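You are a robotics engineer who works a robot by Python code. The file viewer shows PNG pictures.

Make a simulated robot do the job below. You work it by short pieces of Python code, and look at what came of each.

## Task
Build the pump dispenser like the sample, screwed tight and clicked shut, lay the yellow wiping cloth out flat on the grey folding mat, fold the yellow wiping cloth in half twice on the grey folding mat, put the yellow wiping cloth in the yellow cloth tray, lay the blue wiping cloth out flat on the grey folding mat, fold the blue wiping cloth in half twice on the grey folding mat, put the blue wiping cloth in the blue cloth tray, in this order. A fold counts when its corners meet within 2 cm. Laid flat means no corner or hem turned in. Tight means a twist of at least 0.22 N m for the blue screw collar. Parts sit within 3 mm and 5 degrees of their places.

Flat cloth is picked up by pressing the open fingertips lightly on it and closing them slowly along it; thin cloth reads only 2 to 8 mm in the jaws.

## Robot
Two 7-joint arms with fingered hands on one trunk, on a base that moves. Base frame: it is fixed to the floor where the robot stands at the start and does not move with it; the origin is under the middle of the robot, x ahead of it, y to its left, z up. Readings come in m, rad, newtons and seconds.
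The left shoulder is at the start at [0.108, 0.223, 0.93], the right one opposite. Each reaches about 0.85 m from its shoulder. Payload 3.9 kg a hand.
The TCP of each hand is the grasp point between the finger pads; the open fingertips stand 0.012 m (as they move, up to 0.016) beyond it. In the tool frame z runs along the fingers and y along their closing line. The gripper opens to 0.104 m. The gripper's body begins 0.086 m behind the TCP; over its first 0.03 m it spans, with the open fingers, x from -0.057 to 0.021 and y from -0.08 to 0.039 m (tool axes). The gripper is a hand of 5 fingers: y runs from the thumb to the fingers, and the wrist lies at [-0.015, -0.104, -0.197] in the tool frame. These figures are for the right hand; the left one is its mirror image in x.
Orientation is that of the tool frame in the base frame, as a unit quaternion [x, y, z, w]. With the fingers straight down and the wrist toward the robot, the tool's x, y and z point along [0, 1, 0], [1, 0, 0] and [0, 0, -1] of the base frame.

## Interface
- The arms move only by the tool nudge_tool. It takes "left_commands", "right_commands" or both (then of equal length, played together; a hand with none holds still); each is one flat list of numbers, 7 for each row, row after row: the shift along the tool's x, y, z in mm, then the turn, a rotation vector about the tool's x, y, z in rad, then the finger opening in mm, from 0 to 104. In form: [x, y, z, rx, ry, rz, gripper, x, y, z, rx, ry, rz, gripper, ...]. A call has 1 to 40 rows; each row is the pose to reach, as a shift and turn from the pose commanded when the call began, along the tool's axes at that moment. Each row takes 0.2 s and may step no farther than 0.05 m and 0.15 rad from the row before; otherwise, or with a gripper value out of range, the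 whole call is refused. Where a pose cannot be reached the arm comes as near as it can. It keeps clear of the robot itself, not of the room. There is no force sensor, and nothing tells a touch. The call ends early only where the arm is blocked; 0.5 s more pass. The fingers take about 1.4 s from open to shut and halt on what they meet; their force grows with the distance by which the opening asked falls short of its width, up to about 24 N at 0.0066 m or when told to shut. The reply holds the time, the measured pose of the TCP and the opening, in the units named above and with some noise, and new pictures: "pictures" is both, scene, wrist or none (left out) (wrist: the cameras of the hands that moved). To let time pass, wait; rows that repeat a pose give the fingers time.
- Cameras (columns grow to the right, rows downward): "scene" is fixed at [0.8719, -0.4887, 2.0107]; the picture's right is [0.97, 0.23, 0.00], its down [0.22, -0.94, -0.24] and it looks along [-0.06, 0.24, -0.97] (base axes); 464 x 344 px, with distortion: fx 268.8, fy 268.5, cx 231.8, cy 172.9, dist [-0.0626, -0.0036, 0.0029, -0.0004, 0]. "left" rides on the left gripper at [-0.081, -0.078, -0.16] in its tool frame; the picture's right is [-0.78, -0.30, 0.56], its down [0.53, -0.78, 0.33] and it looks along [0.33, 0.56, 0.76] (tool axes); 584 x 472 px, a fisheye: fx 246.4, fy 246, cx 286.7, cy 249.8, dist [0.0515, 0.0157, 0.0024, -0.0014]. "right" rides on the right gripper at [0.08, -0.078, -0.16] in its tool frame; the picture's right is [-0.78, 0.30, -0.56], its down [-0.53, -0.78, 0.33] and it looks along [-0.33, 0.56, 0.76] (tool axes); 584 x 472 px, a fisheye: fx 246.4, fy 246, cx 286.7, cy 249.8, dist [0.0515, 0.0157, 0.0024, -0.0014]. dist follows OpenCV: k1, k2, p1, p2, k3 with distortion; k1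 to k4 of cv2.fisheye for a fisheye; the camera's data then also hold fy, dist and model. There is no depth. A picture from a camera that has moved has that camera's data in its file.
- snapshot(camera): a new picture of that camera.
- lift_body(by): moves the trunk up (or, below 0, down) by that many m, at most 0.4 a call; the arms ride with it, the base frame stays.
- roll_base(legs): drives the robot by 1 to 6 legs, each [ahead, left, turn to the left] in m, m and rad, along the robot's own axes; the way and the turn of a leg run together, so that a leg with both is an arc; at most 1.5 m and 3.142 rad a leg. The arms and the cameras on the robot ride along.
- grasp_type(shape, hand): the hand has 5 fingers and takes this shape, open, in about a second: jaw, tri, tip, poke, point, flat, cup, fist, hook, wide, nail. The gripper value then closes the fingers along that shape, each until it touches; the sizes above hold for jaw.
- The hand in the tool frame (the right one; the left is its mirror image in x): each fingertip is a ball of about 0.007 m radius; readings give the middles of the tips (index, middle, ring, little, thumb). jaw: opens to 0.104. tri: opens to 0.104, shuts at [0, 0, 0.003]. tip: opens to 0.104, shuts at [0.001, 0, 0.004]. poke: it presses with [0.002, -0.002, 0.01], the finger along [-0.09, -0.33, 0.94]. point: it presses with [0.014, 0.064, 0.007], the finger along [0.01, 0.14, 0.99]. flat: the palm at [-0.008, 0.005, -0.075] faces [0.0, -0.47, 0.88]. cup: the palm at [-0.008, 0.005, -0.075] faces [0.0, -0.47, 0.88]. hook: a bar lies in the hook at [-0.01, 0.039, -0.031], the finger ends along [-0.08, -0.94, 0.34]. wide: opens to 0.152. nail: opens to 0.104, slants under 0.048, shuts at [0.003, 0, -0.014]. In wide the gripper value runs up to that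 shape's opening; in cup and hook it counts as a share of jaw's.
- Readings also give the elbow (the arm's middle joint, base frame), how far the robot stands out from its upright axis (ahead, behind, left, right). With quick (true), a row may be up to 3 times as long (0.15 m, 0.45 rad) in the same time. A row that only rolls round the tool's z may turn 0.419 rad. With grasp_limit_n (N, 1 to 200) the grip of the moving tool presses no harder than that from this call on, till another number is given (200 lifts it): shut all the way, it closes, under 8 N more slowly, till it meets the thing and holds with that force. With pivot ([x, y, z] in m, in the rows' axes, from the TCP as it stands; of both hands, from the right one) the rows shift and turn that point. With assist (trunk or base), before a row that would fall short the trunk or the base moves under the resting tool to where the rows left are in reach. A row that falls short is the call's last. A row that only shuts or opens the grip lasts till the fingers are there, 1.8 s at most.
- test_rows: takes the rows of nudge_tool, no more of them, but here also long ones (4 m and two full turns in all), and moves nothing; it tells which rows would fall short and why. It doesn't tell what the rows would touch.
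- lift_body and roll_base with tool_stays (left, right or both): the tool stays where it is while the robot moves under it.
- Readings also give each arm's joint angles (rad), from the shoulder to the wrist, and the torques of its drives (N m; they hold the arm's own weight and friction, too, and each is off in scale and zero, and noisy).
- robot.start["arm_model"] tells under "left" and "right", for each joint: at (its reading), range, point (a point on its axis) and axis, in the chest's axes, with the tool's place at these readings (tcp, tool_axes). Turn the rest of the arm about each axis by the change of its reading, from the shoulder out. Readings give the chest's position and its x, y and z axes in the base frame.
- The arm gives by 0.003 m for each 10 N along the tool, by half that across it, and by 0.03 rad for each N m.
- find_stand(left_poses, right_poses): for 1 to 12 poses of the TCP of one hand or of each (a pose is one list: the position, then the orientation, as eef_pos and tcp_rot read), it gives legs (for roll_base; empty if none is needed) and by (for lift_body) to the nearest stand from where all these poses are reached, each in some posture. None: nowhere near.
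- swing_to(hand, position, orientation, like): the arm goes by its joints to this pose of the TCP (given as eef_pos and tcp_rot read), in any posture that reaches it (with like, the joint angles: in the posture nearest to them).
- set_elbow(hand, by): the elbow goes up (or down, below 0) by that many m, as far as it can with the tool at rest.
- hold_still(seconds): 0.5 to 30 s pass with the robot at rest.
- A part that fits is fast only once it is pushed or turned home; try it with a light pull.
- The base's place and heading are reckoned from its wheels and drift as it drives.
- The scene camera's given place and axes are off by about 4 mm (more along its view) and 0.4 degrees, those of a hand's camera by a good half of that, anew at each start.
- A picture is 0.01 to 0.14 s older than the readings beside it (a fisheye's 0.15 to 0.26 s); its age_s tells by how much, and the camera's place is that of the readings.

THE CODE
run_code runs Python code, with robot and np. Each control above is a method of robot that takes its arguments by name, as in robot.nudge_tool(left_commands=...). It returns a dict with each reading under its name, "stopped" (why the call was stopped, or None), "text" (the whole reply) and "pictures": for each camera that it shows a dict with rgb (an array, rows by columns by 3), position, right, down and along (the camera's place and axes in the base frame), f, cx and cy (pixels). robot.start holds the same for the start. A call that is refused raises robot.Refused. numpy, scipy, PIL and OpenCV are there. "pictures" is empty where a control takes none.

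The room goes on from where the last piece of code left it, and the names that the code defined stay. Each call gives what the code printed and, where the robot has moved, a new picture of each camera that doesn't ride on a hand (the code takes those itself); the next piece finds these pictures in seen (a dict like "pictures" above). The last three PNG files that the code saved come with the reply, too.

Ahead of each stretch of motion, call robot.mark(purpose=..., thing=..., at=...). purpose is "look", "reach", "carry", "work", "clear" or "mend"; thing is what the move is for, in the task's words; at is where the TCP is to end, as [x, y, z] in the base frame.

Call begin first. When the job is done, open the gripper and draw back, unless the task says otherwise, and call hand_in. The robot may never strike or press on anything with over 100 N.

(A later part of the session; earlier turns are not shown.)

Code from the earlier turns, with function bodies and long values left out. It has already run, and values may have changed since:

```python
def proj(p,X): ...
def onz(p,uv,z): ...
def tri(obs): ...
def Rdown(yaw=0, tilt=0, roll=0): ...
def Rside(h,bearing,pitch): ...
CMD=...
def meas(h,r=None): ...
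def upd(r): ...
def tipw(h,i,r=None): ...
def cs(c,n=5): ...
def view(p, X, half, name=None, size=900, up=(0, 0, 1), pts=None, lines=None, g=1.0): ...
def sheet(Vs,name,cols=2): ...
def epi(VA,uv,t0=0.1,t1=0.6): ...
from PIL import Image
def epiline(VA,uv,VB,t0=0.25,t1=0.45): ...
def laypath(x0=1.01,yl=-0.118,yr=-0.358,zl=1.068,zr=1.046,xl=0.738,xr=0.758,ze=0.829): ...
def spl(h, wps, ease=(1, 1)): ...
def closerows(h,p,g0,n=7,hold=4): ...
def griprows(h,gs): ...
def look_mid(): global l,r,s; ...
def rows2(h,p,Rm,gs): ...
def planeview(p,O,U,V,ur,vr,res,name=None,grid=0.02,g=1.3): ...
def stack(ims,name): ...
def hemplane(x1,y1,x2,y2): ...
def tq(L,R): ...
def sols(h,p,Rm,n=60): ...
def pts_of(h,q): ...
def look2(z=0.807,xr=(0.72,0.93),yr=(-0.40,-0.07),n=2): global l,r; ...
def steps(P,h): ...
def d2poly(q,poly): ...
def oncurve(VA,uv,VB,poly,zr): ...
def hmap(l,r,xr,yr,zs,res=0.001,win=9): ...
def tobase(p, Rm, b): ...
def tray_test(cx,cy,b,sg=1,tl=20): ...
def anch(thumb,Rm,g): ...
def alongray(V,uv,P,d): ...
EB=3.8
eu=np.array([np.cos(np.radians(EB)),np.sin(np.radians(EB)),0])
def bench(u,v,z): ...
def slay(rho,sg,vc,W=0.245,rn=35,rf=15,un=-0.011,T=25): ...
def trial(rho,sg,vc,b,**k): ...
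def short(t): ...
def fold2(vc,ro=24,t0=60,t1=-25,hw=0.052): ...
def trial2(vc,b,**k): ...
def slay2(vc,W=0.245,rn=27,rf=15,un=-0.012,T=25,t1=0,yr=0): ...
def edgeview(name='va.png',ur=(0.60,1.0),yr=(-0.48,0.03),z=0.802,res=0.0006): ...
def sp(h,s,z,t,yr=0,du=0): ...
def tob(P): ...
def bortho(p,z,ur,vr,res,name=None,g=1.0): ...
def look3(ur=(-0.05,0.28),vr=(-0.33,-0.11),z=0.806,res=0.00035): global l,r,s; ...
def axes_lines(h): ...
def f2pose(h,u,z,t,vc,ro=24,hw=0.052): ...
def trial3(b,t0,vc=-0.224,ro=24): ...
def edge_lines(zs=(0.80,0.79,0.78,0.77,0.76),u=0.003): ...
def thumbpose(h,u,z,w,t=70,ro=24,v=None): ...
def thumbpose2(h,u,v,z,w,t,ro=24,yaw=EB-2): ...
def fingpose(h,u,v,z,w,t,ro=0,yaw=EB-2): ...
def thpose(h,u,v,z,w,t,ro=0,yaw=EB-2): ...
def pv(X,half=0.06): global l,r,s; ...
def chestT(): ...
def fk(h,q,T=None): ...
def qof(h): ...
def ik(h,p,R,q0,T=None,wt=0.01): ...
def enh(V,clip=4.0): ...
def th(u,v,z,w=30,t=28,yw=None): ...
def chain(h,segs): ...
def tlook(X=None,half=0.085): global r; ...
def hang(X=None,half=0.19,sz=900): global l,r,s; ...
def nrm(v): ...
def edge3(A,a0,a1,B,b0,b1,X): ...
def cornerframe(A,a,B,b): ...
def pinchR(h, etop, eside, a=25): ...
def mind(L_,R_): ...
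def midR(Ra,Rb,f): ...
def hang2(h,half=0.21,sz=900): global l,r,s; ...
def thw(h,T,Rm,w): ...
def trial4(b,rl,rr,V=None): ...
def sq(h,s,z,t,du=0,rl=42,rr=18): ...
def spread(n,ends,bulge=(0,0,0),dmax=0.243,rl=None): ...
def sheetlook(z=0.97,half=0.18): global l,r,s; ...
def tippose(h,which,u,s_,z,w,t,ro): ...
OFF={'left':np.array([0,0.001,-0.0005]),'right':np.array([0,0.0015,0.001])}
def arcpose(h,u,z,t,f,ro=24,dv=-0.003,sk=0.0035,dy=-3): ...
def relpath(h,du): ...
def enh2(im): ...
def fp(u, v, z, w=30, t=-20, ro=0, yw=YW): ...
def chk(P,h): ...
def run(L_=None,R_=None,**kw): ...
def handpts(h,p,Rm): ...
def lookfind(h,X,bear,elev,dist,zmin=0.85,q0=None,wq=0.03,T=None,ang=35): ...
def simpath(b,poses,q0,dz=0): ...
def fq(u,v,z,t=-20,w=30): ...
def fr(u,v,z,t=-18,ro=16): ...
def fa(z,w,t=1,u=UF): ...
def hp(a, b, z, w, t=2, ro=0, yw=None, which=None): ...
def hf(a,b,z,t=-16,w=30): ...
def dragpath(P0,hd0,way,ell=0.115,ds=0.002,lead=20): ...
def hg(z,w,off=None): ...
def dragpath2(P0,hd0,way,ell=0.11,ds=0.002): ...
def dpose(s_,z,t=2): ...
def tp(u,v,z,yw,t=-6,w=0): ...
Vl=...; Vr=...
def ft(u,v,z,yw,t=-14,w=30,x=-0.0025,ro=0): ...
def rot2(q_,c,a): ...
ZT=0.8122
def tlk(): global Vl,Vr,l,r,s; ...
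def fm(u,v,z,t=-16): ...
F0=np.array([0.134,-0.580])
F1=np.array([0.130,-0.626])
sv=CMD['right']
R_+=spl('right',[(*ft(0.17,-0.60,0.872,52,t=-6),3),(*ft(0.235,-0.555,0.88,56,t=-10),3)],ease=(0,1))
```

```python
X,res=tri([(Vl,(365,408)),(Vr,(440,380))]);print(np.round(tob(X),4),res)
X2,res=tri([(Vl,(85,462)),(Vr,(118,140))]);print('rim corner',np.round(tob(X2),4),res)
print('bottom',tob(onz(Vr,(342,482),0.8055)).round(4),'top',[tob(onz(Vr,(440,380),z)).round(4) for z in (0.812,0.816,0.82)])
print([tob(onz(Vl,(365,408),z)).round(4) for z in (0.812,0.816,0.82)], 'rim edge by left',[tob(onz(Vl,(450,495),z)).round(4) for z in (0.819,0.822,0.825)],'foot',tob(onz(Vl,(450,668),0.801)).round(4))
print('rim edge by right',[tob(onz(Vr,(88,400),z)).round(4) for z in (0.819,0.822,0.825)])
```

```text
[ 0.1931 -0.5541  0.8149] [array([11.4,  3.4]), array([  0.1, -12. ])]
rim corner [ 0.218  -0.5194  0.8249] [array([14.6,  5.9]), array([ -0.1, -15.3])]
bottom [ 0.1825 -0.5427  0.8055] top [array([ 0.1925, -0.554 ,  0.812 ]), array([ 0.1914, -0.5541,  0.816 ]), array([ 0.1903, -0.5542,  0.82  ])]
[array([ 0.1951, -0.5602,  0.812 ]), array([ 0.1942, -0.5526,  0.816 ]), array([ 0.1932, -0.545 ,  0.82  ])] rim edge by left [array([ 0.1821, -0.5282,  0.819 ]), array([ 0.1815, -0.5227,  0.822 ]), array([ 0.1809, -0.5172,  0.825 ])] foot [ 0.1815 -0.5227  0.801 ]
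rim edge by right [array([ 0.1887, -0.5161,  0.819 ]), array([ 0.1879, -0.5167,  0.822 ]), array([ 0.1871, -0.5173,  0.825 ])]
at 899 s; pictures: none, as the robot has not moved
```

```python
robot.mark(purpose='clear',thing='yellow wiping cloth',at=bench(0.27,-0.46,0.87).tolist())
R_=spl('right',[(bench(0.255,-0.51,0.885),Rdown(EB+20,0,-3),30,6),(bench(0.275,-0.47,0.865),Rdown(EB-20,12,-8),30,6)])
print(tob(R_[-1][0]+R_[-1][1]@[0.08,-0.078,-0.16]))
if run(None,R_):
    r=cs('right',14);s=cs('scene',8)
    Vr2=view(r,bench(0.18,-0.553,0.81),0.03,size=900,g=1.25)
    Vb=view(r,bench(0.43,-0.37,0.82),0.13,size=900,g=1.25)
    Image.fromarray(np.hstack([Vr2['rgb'],Vb['rgb']])).save('vb.png');print(tob(r['position']))
```

```text
[ 0.2092 -0.3381  0.9929]
right [ 0.9663 -0.45    0.8662] err mm [-0.2  0.7  1.2] rot [ 0.003 -0.    -0.001] w 0.0285 q [ 0.27  0.8  -0.38  1.74  0.07 -1.24  0.95] tau [9.66, 9.77, 6.07, 4.74, -0.8, 0.44, 0.12] elb [0.5729, -0.5578, 1.0247]
t 902.1 base [0.3881, -0.1332, 0.215] chest [0.363, -0.141, 1.2414]
[ 0.2109 -0.3347  0.9933]
at 902 s; pictures: scene, vb.png
```

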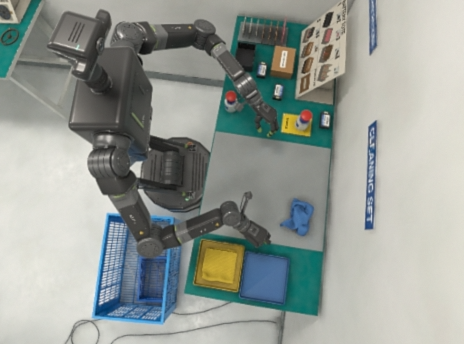

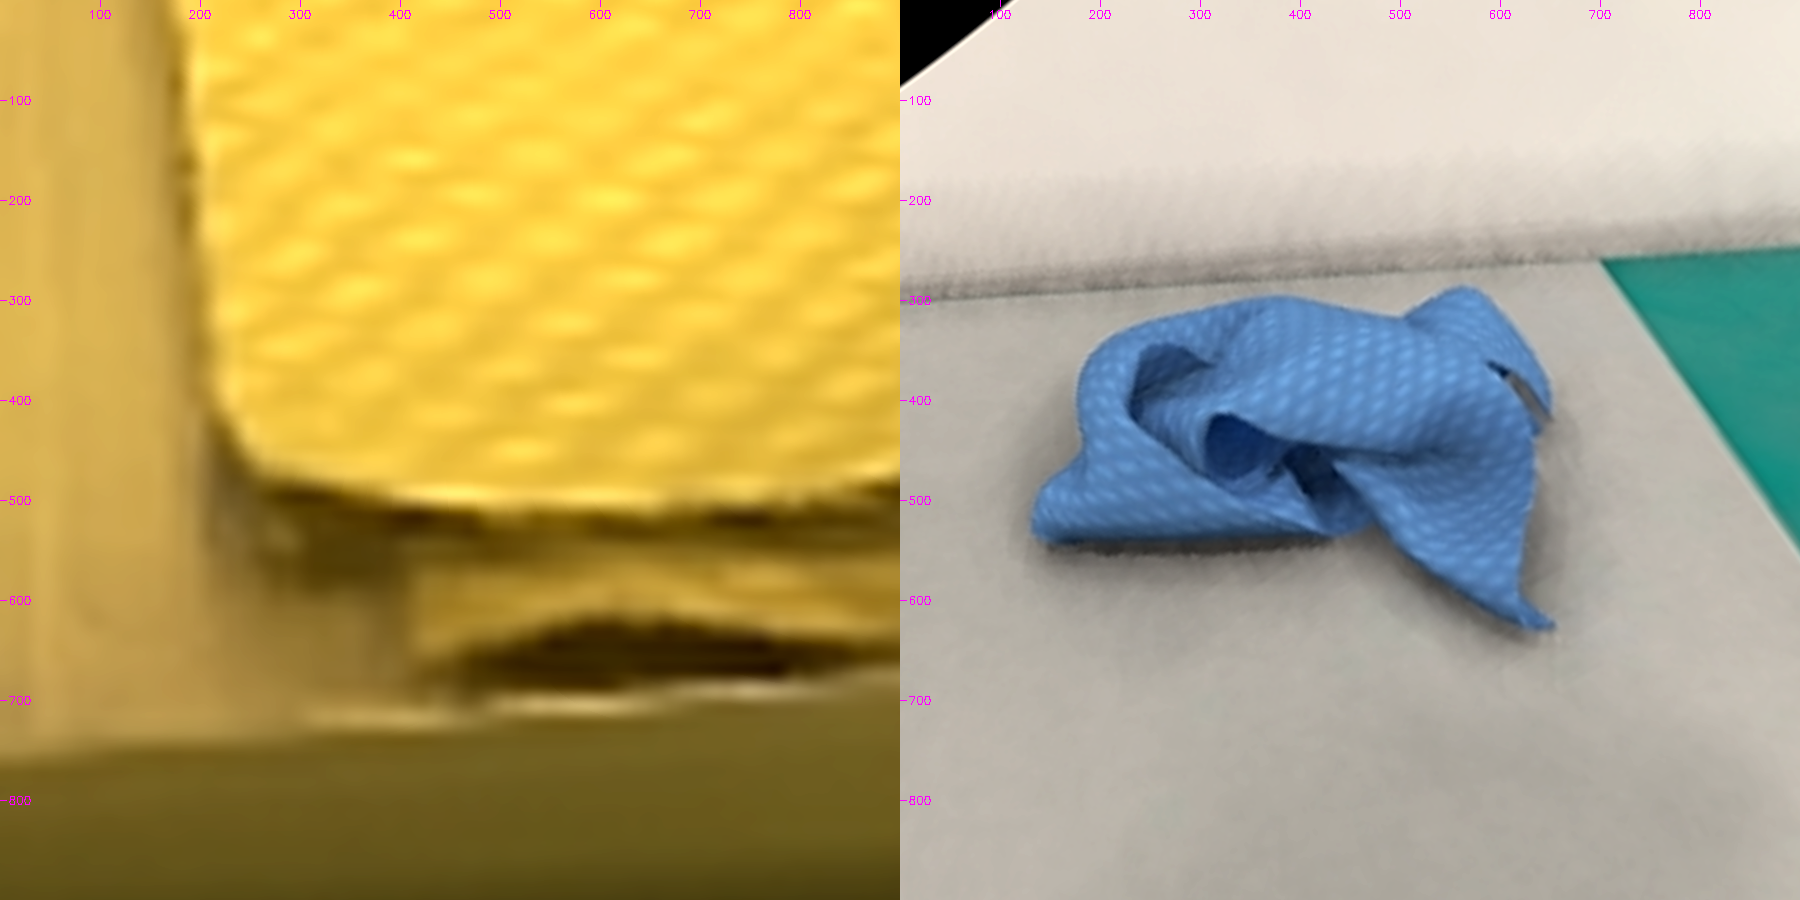

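```python
r=cs('right',30)
V3=view(r,bench(0.185,-0.552,0.81),0.02,size=900,g=1.0)
im=(255*(np.clip((V3['rgb'].astype(float)-30)/150,0,1))**0.7).astype(np.uint8)
Image.fromarray(np.hstack([V3['rgb'],im])).save('vb.png')
for nm,a in (('bottom',(415,665)),('top',(240,455)),('inner',(275,540))):
    print(nm,[tob(onz(Vr2,a,z)).round(4).tolist() for z in (0.805,0.808,0.811,0.815)])
```

```text
bottom [[0.1844, -0.5378, 0.805], [0.1849, -0.5345, 0.808], [0.1853, -0.5313, 0.811], [0.1858, -0.527, 0.815]]
top [[0.1935, -0.5604, 0.805], [0.1937, -0.5568, 0.808], [0.194, -0.5532, 0.811], [0.1944, -0.5484, 0.815]]
inner [[0.1921, -0.5513, 0.805], [0.1924, -0.5478, 0.808], [0.1927, -0.5444, 0.811], [0.1931, -0.5398, 0.815]]
at 902 s; pictures: vb.png
```

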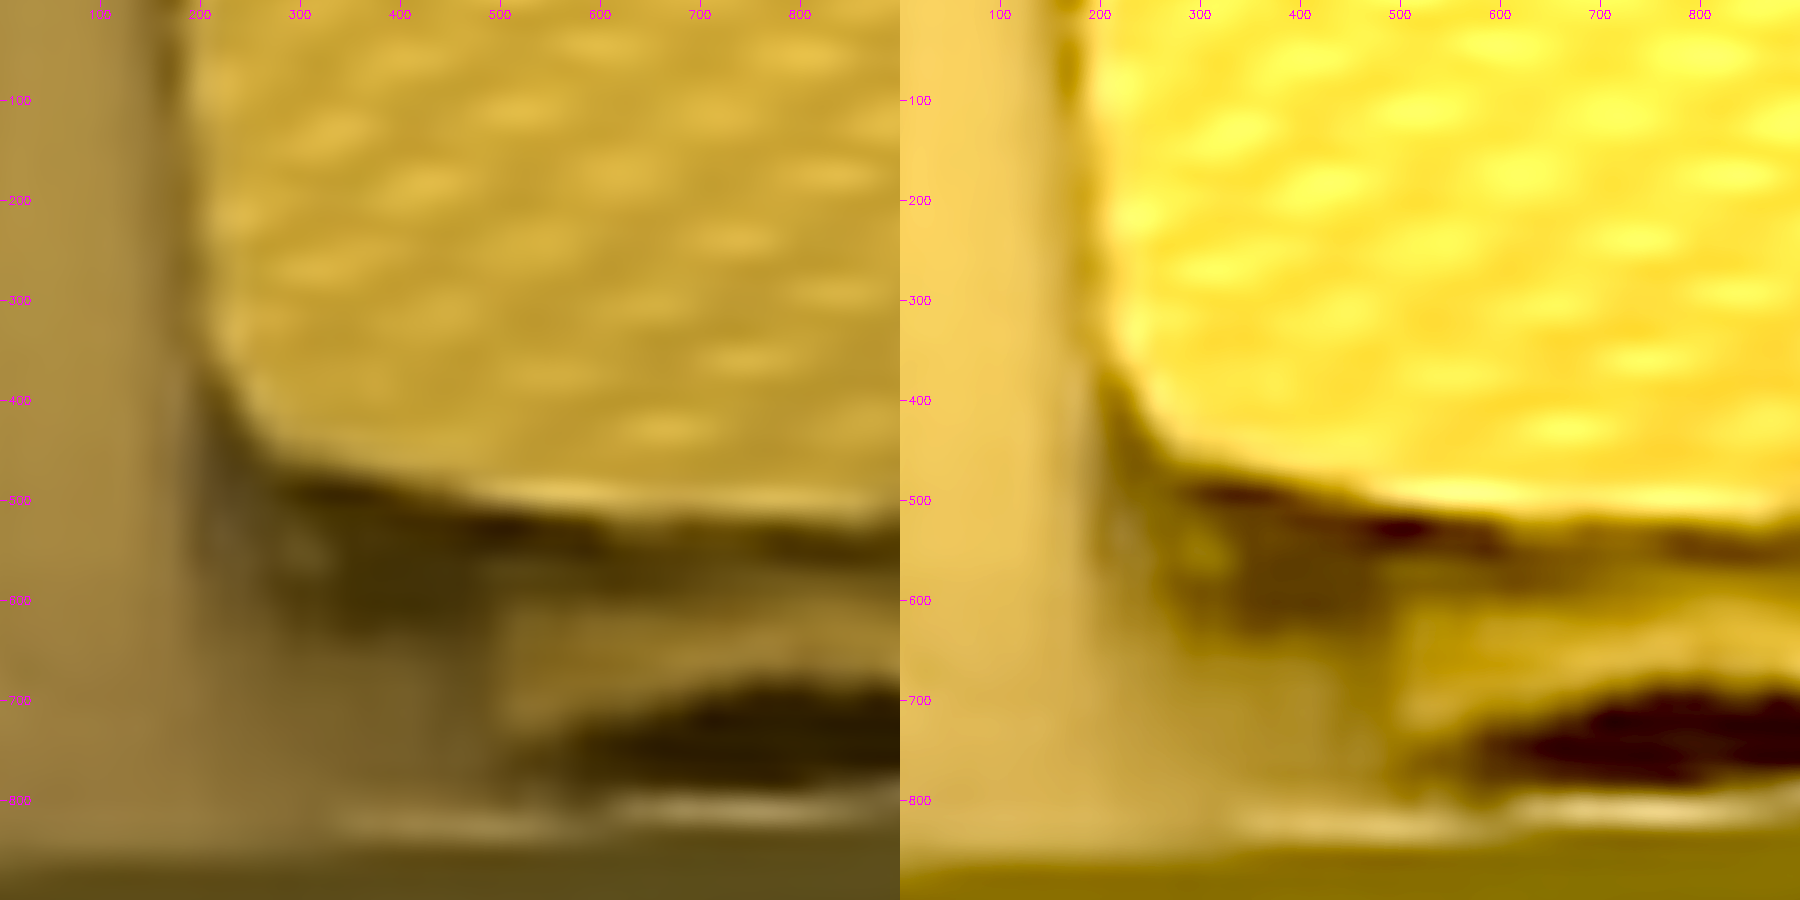

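```python
r=cs('right',12);l=cs('left',12);s=cs('scene',20)
B0=bench(0.44,-0.365,0.82)
BV={'r0':view(r,B0,0.11,size=900,g=1.3),'l0':view(l,B0,0.11,size=900,g=1.4),'s':view(s,B0,0.11,size=900,g=1.3,up=eu)}
Image.fromarray(np.hstack([BV['l0']['rgb'],BV['r0']['rgb']])).save('vb.png')
bortho(s,0.812,(0.32,0.56),(-0.49,-0.25),0.00027,'va.png',g=1.3)
```

```text
at 902 s; pictures: vb.png, va.png
```

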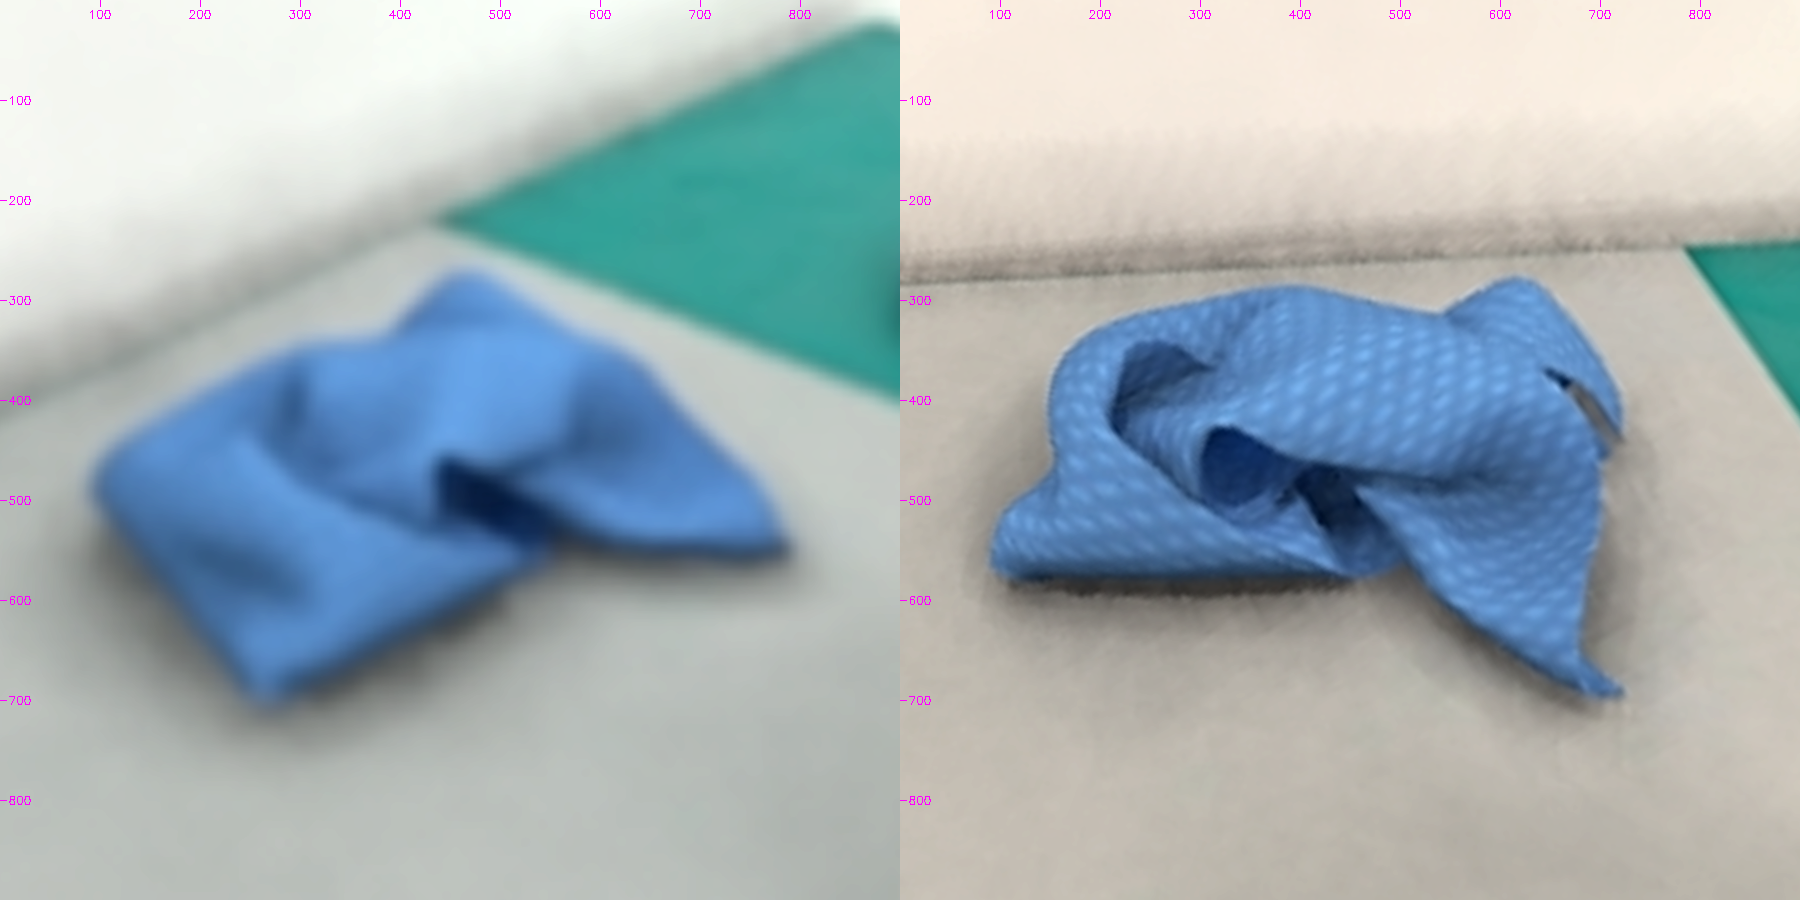

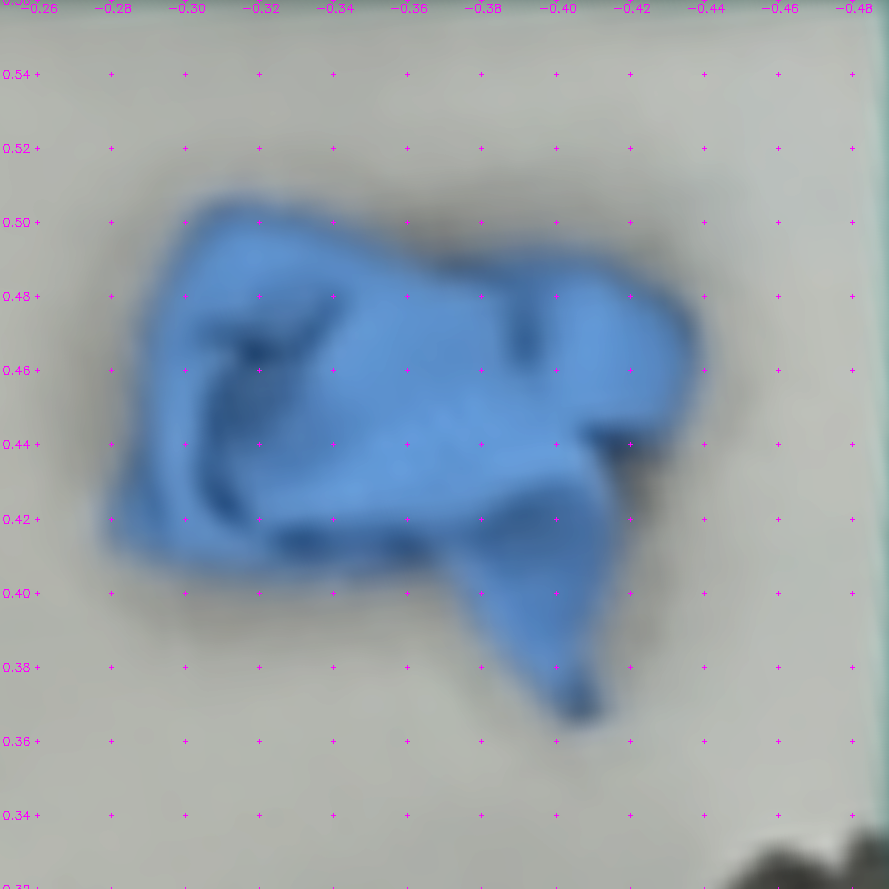

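```python
robot.mark(purpose='reach',thing='blue wiping cloth',at=bench(0.385,-0.405,0.82).tolist())
R_=spl('right',[(bench(0.365,-0.455,0.865),Rdown(EB+10,12,0),40,7)])
if run(None,R_):
    r=cs('right',12)
    BV['r1']=view(r,bench(0.42,-0.37,0.82),0.10,size=900,g=1.3)
    BV['r1z']=view(r,bench(0.385,-0.40,0.81),0.04,size=900,g=1.4)
    Image.fromarray(np.hstack([BV['r1']['rgb'],BV['r1z']['rgb']])).save('vb.png');print(tob(r['position']))
```

```text
right [ 1.0544 -0.4306  0.8658] err mm [-1.  -0.8  0.8] rot [ 0.002  0.003 -0.001] w 0.0373 q [ 0.56  0.87 -0.55  1.29  0.87 -0.67  0.14] tau [12.61, 10.08, 7.05, 4.17, 0.04, 1.05, 0.05] elb [0.6265, -0.5606, 1.0627]
t 904.0 base [0.3881, -0.1332, 0.215] chest [0.3635, -0.1415, 1.2414]
[ 0.2408 -0.3934  1.0066]
at 904 s; pictures: scene, vb.png
```

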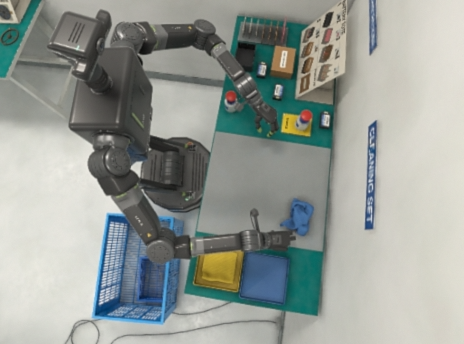

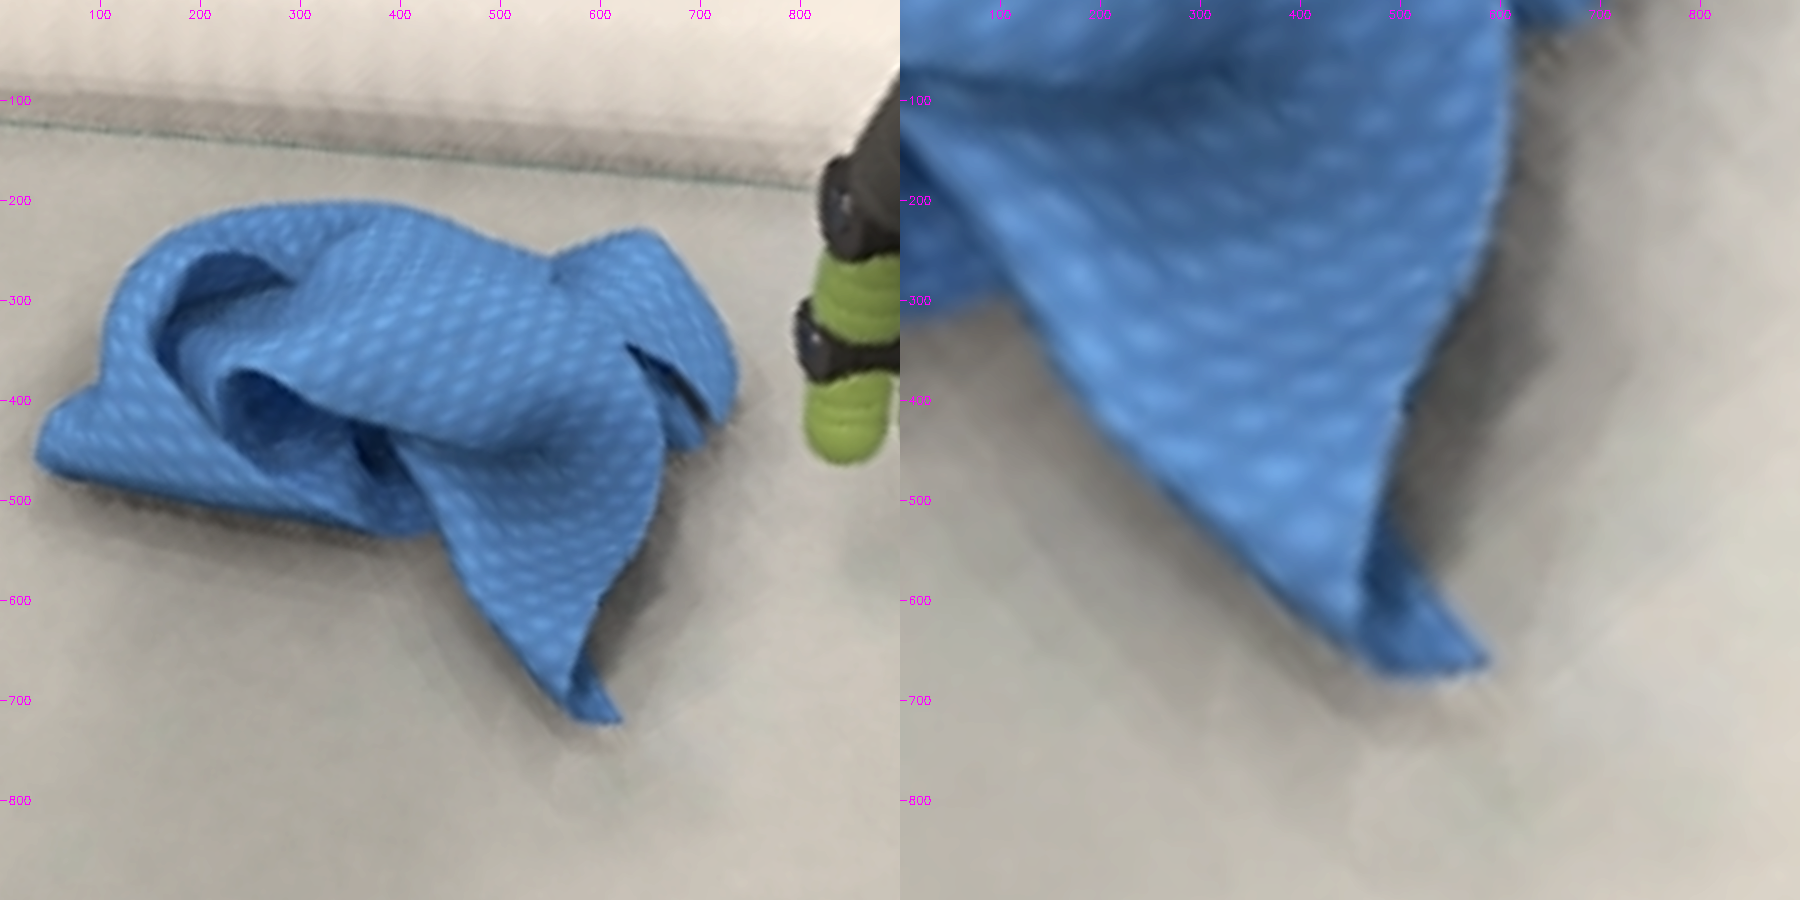

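```python
X,res=tri([(BV['r0'],(722,692)),(BV['r1z'],(591,660)),(BV['l0'],(793,548))]);print(tob(X).round(4),res)
for nm,a in (('tip',(591,660)),('apex',(470,672)),('hemB',(490,512))):
    print(nm,[tob(onz(BV['r1z'],a,z)).round(4).tolist() for z in (0.803,0.806,0.81)])
for a,b in [((655,370),(628,345)),((683,655),(575,680)),((700,490),(662,480)),((725,440),(718,422)),((505,560),(440,525))]:
    X,res=tri([(BV['r0'],a),(BV['r1'],b)]);print(a,tob(X).round(3),np.round(res,1).tolist())
bortho(r,0.804,(0.34,0.44),(-0.45,-0.35),0.00012,'va.png',g=1.3)
```

```text
[ 0.3698 -0.4125  0.8008] [array([-5.3, 10.7]), array([  8.5, -15.1]), array([ 0.8, -4.5])]
tip [[0.3669, -0.4115, 0.803], [0.365, -0.4112, 0.806], [0.3626, -0.4108, 0.81]]
apex [[0.3661, -0.4009, 0.803], [0.3643, -0.4008, 0.806], [0.3618, -0.4006, 0.81]]
hemB [[0.383, -0.4035, 0.803], [0.3809, -0.4034, 0.806], [0.3781, -0.4032, 0.81]]
(655, 370) [ 0.418 -0.406  0.855] [[-2.6, -4.6], [1.9, 5.4]]
(683, 655) [ 0.361 -0.4    0.825] [[2.7, 3.3], [-1.9, -4.1]]
(700, 490) [ 0.407 -0.416  0.83 ] [[-2.4, -3.6], [1.7, 4.4]]
(725, 440) [ 0.426 -0.428  0.828] [[-2.9, -4.6], [2.1, 5.6]]
(505, 560) [ 0.396 -0.371  0.823] [[0.2, 0.3], [-0.1, -0.3]]
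at 904 s; pictures: va.png
```

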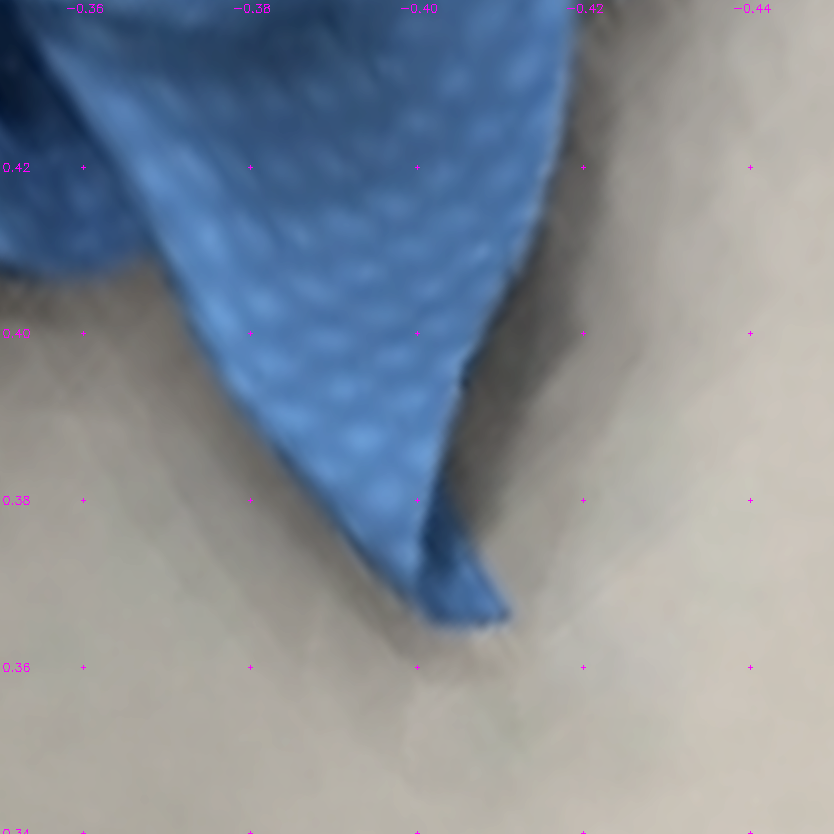

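```python
X,res=tri([(BV['r0'],(722,692)),(BV['r1z'],(591,660))]);print('tip',tob(X).round(4),res)
# hem A outline in r1z, intersect with the outline seen in r0
A1_=[(462,620),(470,540),(490,440),(510,390),(560,300),(595,200),(608,100)]
A0_=np.array([(684,660),(684,630),(688,590),(692,560),(697,520),(702,480),(700,440),(685,410),(655,372)],float)
A0d=np.vstack([np.linspace(a,b,20) for a,b in zip(A0_,A0_[1:])])
for a in A1_:
    best=min((np.linalg.norm(A0d-proj(BV['r0'],onz(BV['r1z'],a,z)[None])[0],axis=1).min(),z) for z in np.arange(0.80,0.86,0.0005))
    print(a,tob(onz(BV['r1z'],a,best[1])).round(4),round(best[0],1))
sheet([view(BV['l0'],bench(0.385,-0.40,0.81),0.04,size=800),view(BV['r0'],bench(0.385,-0.40,0.81),0.04,size=800)],'va.png')
```

```text
tip [ 0.3623 -0.4103  0.8118] [array([2.8, 3.4]), array([-5.6, -8.6])]
(462, 620) [ 0.3558 -0.3996  0.8275] 13.6
(470, 540) [ 0.364  -0.4006  0.8265] 0.4
(490, 440) [ 0.3708 -0.4025  0.8305] 0.8
(510, 390) [ 0.3754 -0.4044  0.831 ] 0.4
(560, 300) [ 0.3874 -0.4094  0.8275] 0.6
(595, 200) [ 0.3972 -0.4131  0.829 ] 0.6
(608, 100) [ 0.4008 -0.4141  0.8375] 0.3
at 904 s; pictures: va.png
```

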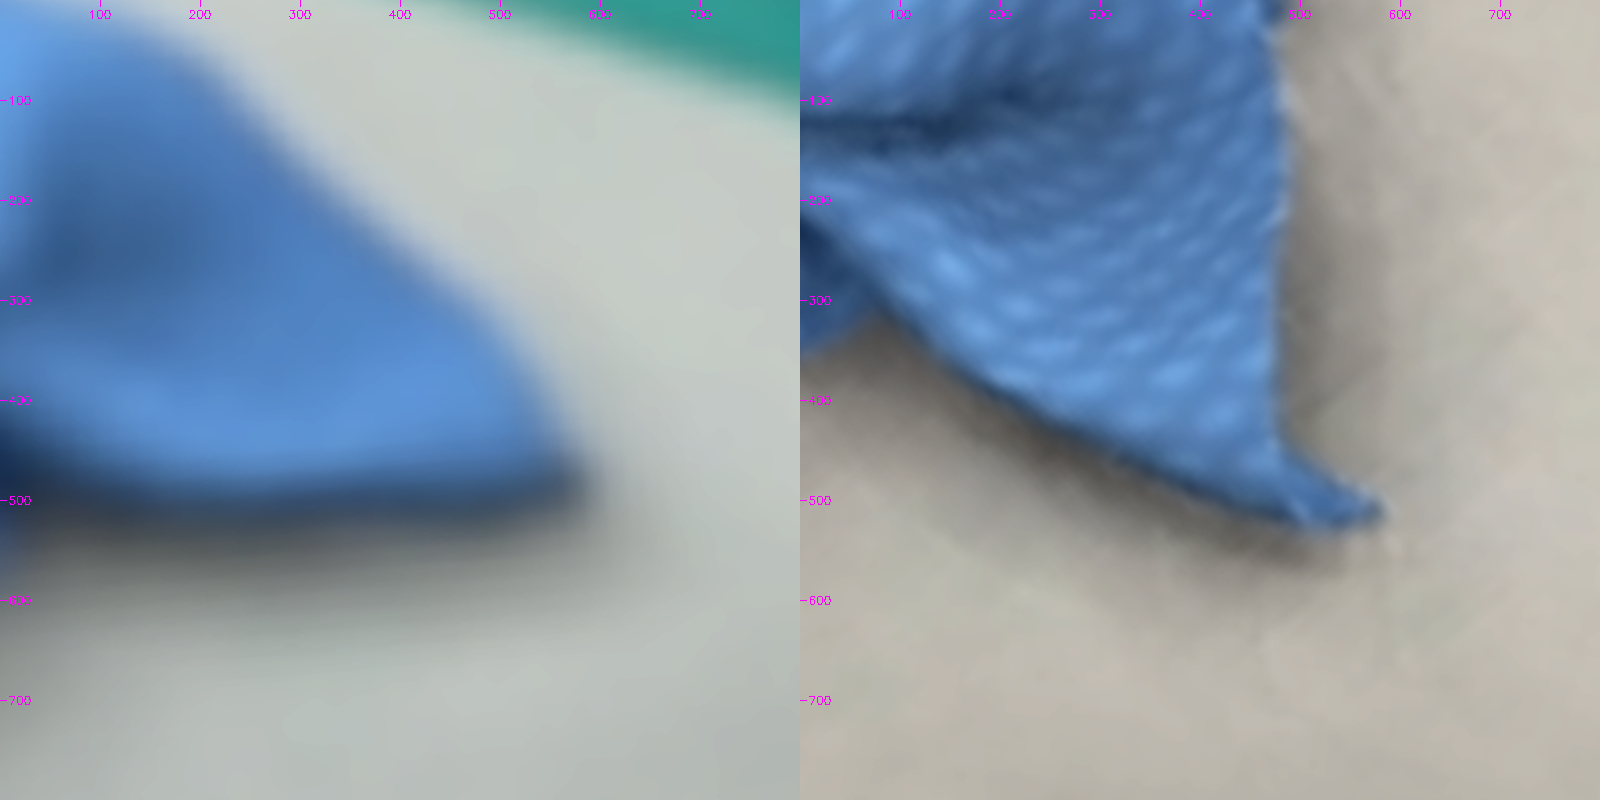

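```python
R_=spl('right',[(bench(0.385,-0.44,0.895),Rdown(EB-12,8,0),40,4),(bench(0.415,-0.425,0.905),Rdown(EB-45,3,0),40,5)])
if run(None,R_):
    r=cs('right',12);BV['raw2']=r
    BV['r2']=view(r,bench(0.43,-0.38,0.83),0.10,size=900,g=1.3,up=eu)
    Image.fromarray(np.hstack([BV['r1']['rgb'],BV['r2']['rgb']])).save('vb.png');print(tob(r['position']))
```

```text
right [ 1.1017 -0.396   0.9063] err mm [-1.6  0.6  1.3] rot [ 0.001 -0.002 -0.004] w 0.0374 q [ 0.91  0.45 -0.53  0.98  0.07 -1.38  1.1 ] tau [17.41, 4.81, 3.72, 5.41, -0.61, 0.56, 0.05] elb [0.7199, -0.4259, 1.0721]
t 906.4 base [0.3881, -0.1332, 0.215] chest [0.3631, -0.142, 1.2441]
[ 0.4117 -0.3051  1.0639]
at 906 s; pictures: scene, vb.png
```

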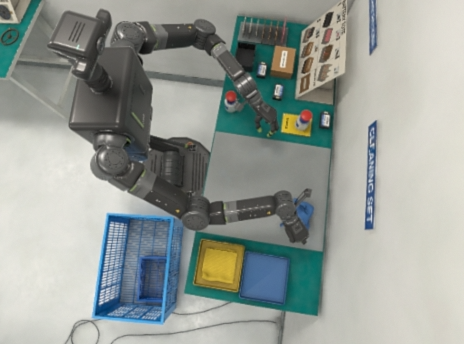

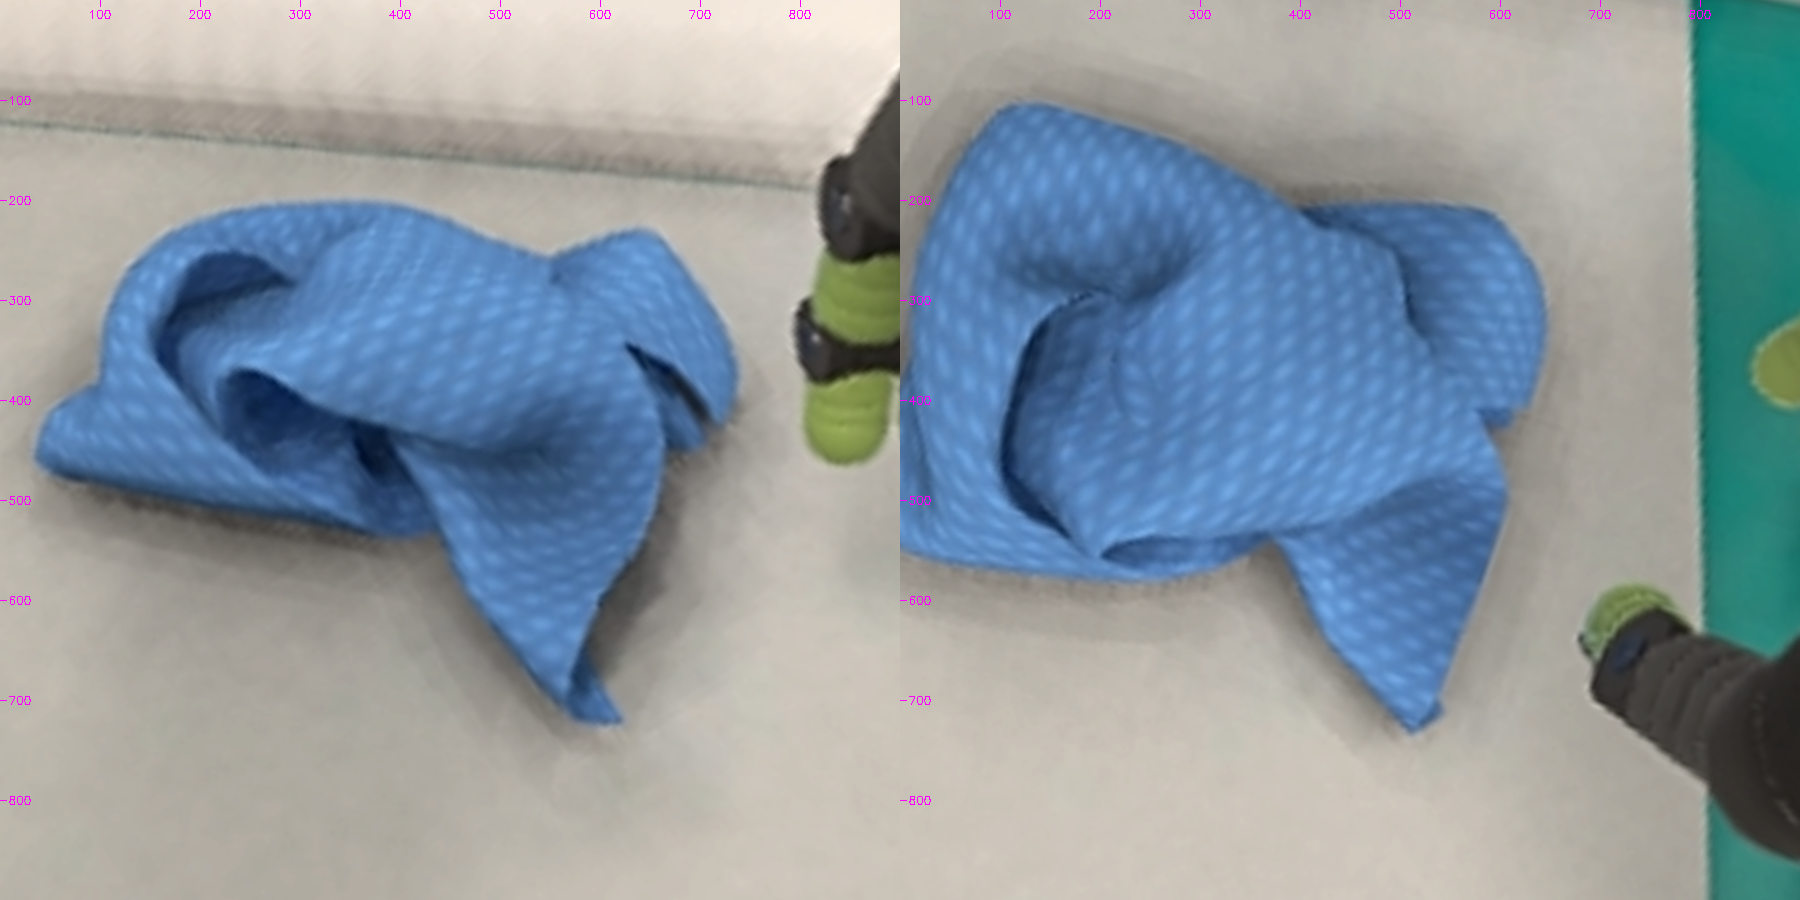

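```python
def outline3(Va,pts,Vb,poly,zr=(0.80,0.87)):
    poly=np.array(poly,float);D=np.vstack([np.linspace(a,b,25) for a,b in zip(poly,poly[1:])]);out=[]
    for a in pts:
        best=min((np.linalg.norm(D-proj(Vb,onz(Va,a,z)[None])[0],axis=1).min(),z) for z in np.arange(*zr,0.0005))
        X=onz(Va,a,best[1]);out.append(X);print(a,tob(X).round(4),round(best[0],1),proj(Vb,X[None])[0].round())
    return np.array(out)
HA=outline3(BV['r2'],[(560,640),(585,560),(604,500),(600,465),(580,420),(550,380),(515,330),(497,270)],BV['r1'],[(575,680),(598,605),(640,545),(662,480),(660,420),(648,385),(622,340),(590,305),(555,280),(548,255),(500,238)])
print(tob(tri([(BV['r1'],(622,718)),(BV['r2'],(543,712))])[0]))
print(tob(tri([(BV['r1'],(718,422)),(BV['r2'],(632,405))])[0]),tob(tri([(BV['r1'],(695,450)),(BV['r2'],(608,425))])[0]))
Z,Cc=hmap(cs('right',1) if False else BV['raw2'],BV['r1'],(1.04,1.16),(-0.42,-0.30),list(np.arange(0.80,0.865,0.002)))
print(Z.shape)
```

```text
(560, 640) [ 0.3869 -0.4083  0.825 ] 1.0 [622. 570.]
(585, 560) [ 0.4053 -0.4146  0.8255] 0.5 [655. 502.]
(604, 500) [ 0.4189 -0.4127  0.84  ] 0.3 [655. 405.]
(600, 465) [ 0.4267 -0.4123  0.839 ] 4.8 [652. 383.]
(580, 420) [ 0.4377 -0.4118  0.8295] 0.2 [646. 381.]
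(550, 380) [ 0.4447 -0.3984  0.8435] 0.1 [593. 308.]
(515, 330) [ 0.4559 -0.3917  0.84  ] 0.6 [564. 287.]
(497, 270) [ 0.4723 -0.3925  0.8265] 0.4 [568. 290.]
[ 0.3669 -0.4118  0.8043]
[ 0.4432 -0.4315  0.8147] [ 0.4384 -0.427   0.8097]
(120, 120)
at 906 s; pictures: none, as the robot has not moved
```

```python
OFF['right']=np.zeros(3)
RG=Rdown(EB-68,-28,25);yh=bench(0.375,-0.927,0)-bench(0,0,0)
Hm=bench(0.4245,-0.411,0.8435)
G0=Hm-0.002*yh
R_=spl('right',[(G0+[0,0,0.035]+0.006*yh,midR(CMD['right'][1],RG,0.75),28,5),(G0+[0,0,0.008]+0.004*yh,RG,26,3),(G0,RG,26,2)])
if run(None,R_):
    r=cs('right',6);l=cs('left',6)
    sheet([view(l,Hm,0.08,size=900,g=1.3),view(r,Hm,0.07,size=900,g=1.3,up=eu)],'vb.png');print([tob(tipw('right',i)).round(4) for i in (0,1,4)])
```

```text
right [ 1.1113 -0.3803  0.8437] err mm [ 0.4 -0.1  0.2] rot [ 0.003 -0.003 -0.004] w 0.0266 q [ 0.88  0.38 -0.16  0.7   0.33 -1.18  1.4 ] tau [18.27, 4.67, 2.23, 6.05, -0.11, 0.61, 0.02] elb [0.7127, -0.4122, 1.0641]
t 908.9 base [0.3881, -0.1332, 0.215] chest [0.3632, -0.1419, 1.2441]
[array([ 0.4397, -0.4216,  0.8346]), array([ 0.424 , -0.4241,  0.8279]), array([ 0.4183, -0.39  ,  0.851 ])]
at 909 s; pictures: scene, vb.png
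```

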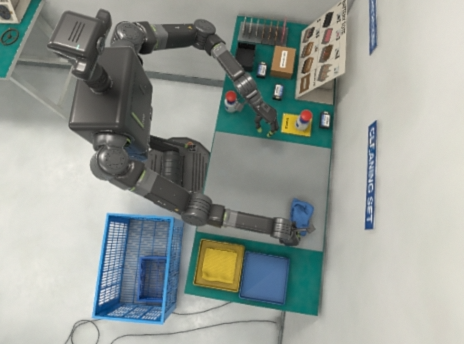

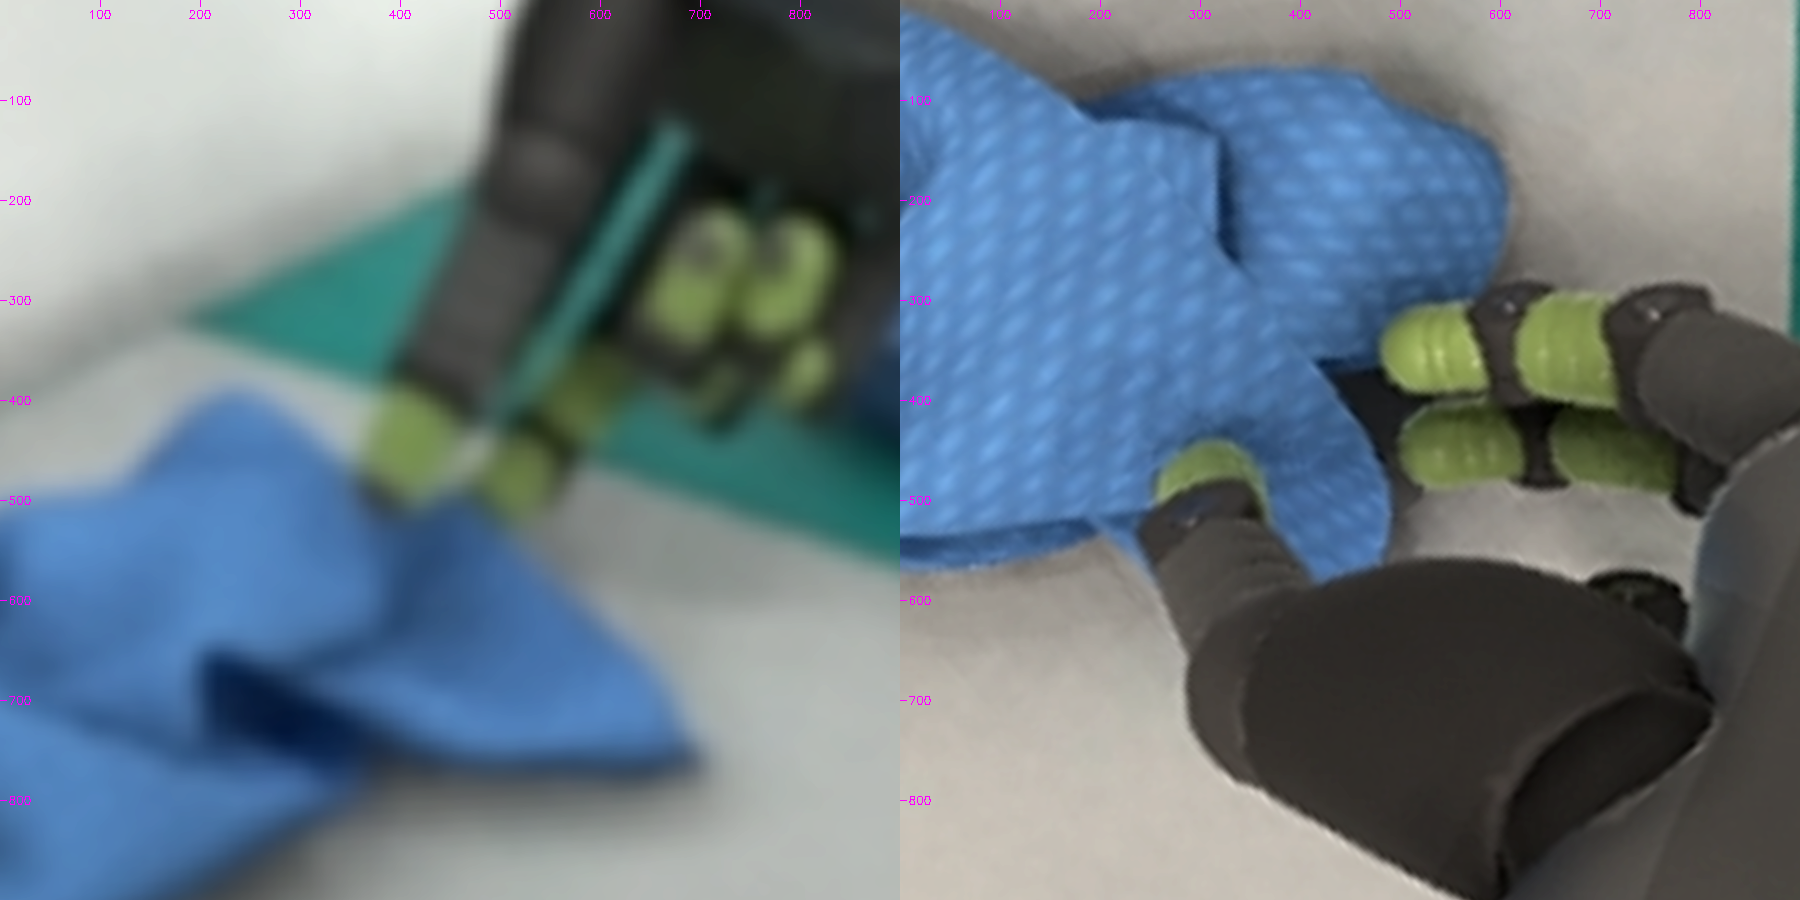

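```python
G1=G0-0.013*yh+[0,0,-0.0015]
R_=[[G0-0.006*yh+[0,0,-0.0015],RG,26],[G1,RG,24]]+[[G1-0.001*yh,RG,w] for w in (17,10,3,0,0,0)]
if run(None,R_,grasp_limit_n=8):
    robot.mark(purpose='carry',thing='blue wiping cloth',at=bench(0.27,-0.33,1.06).tolist())
    RH=Rdown(EB-80,8,8)
    R_=spl('right',[(G1+[-0.01,0,0.05],RG,0,3),(bench(0.35,-0.37,0.99),midR(RG,RH,0.5),0,5),(bench(0.27,-0.34,1.07),RH,0,6)])
    L_=spl('left',[(bench(0.20,-0.06,0.985),midR(CMD['left'][1],Rside('left',EB-40,15),0.5),30,7),(bench(0.13,-0.13,1.0),Rside('left',EB-40,15),30,7)])
    print(mind(L_,R_).min())
    if run(L_,R_):
        upd(robot.hold_still(seconds=1.0))
        l=cs('left',6);r=cs('right',6)
        X=meas('right')[0]-[0,0,0.11]
        A=view(l,X,0.17,size=900,g=1.3);B=view(r,X,0.12,size=900,g=1.3,up=eu);sheet([A,B],'va.png')
```

```text
right [ 1.1047 -0.3679  0.8419] err mm [-0.1 -0.3 -0.1] rot [ 0.    -0.002 -0.001] w 0.0 q [ 0.84  0.37 -0.17  0.77  0.32 -1.21  1.43] tau [17.66, 5.2, 2.69, 6.16, -0.06, 0.52, 0.06] elb [0.7081, -0.4098, 1.0536]
t 912.4 base [0.3881, -0.1332, 0.215] chest [0.3631, -0.1419, 1.2441]
0.262
left [ 0.7978 -0.121   0.9989] err mm [-1.5  0.1 -1.1] rot [ 0.001 -0.003  0.005] w 0.03 q [ 0.02  0.05 -0.91  2.08 -0.87 -1.    2.22] tau [4.12, -3.46, 0.58, 6.96, -0.68, 1.03, 0.05] elb [0.3703, 0.0905, 0.9155]
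right [ 0.9528 -0.3215  1.0703] err mm [-0.1 -0.1  0.3] rot [0.001 0.003 0.001] w 0.0 q [ 1.72  0.67 -1.76  1.66  1.09 -2.02  2.45] tau [15.88, -0.23, 7.27, -0.6, -0.55, -0.64, 0.09] elb [0.7494, -0.4759, 1.2764]
t 916.8 base [0.3881, -0.1333, 0.215] chest [0.3616, -0.1414, 1.2417]
at 918 s; pictures: scene, va.png
```

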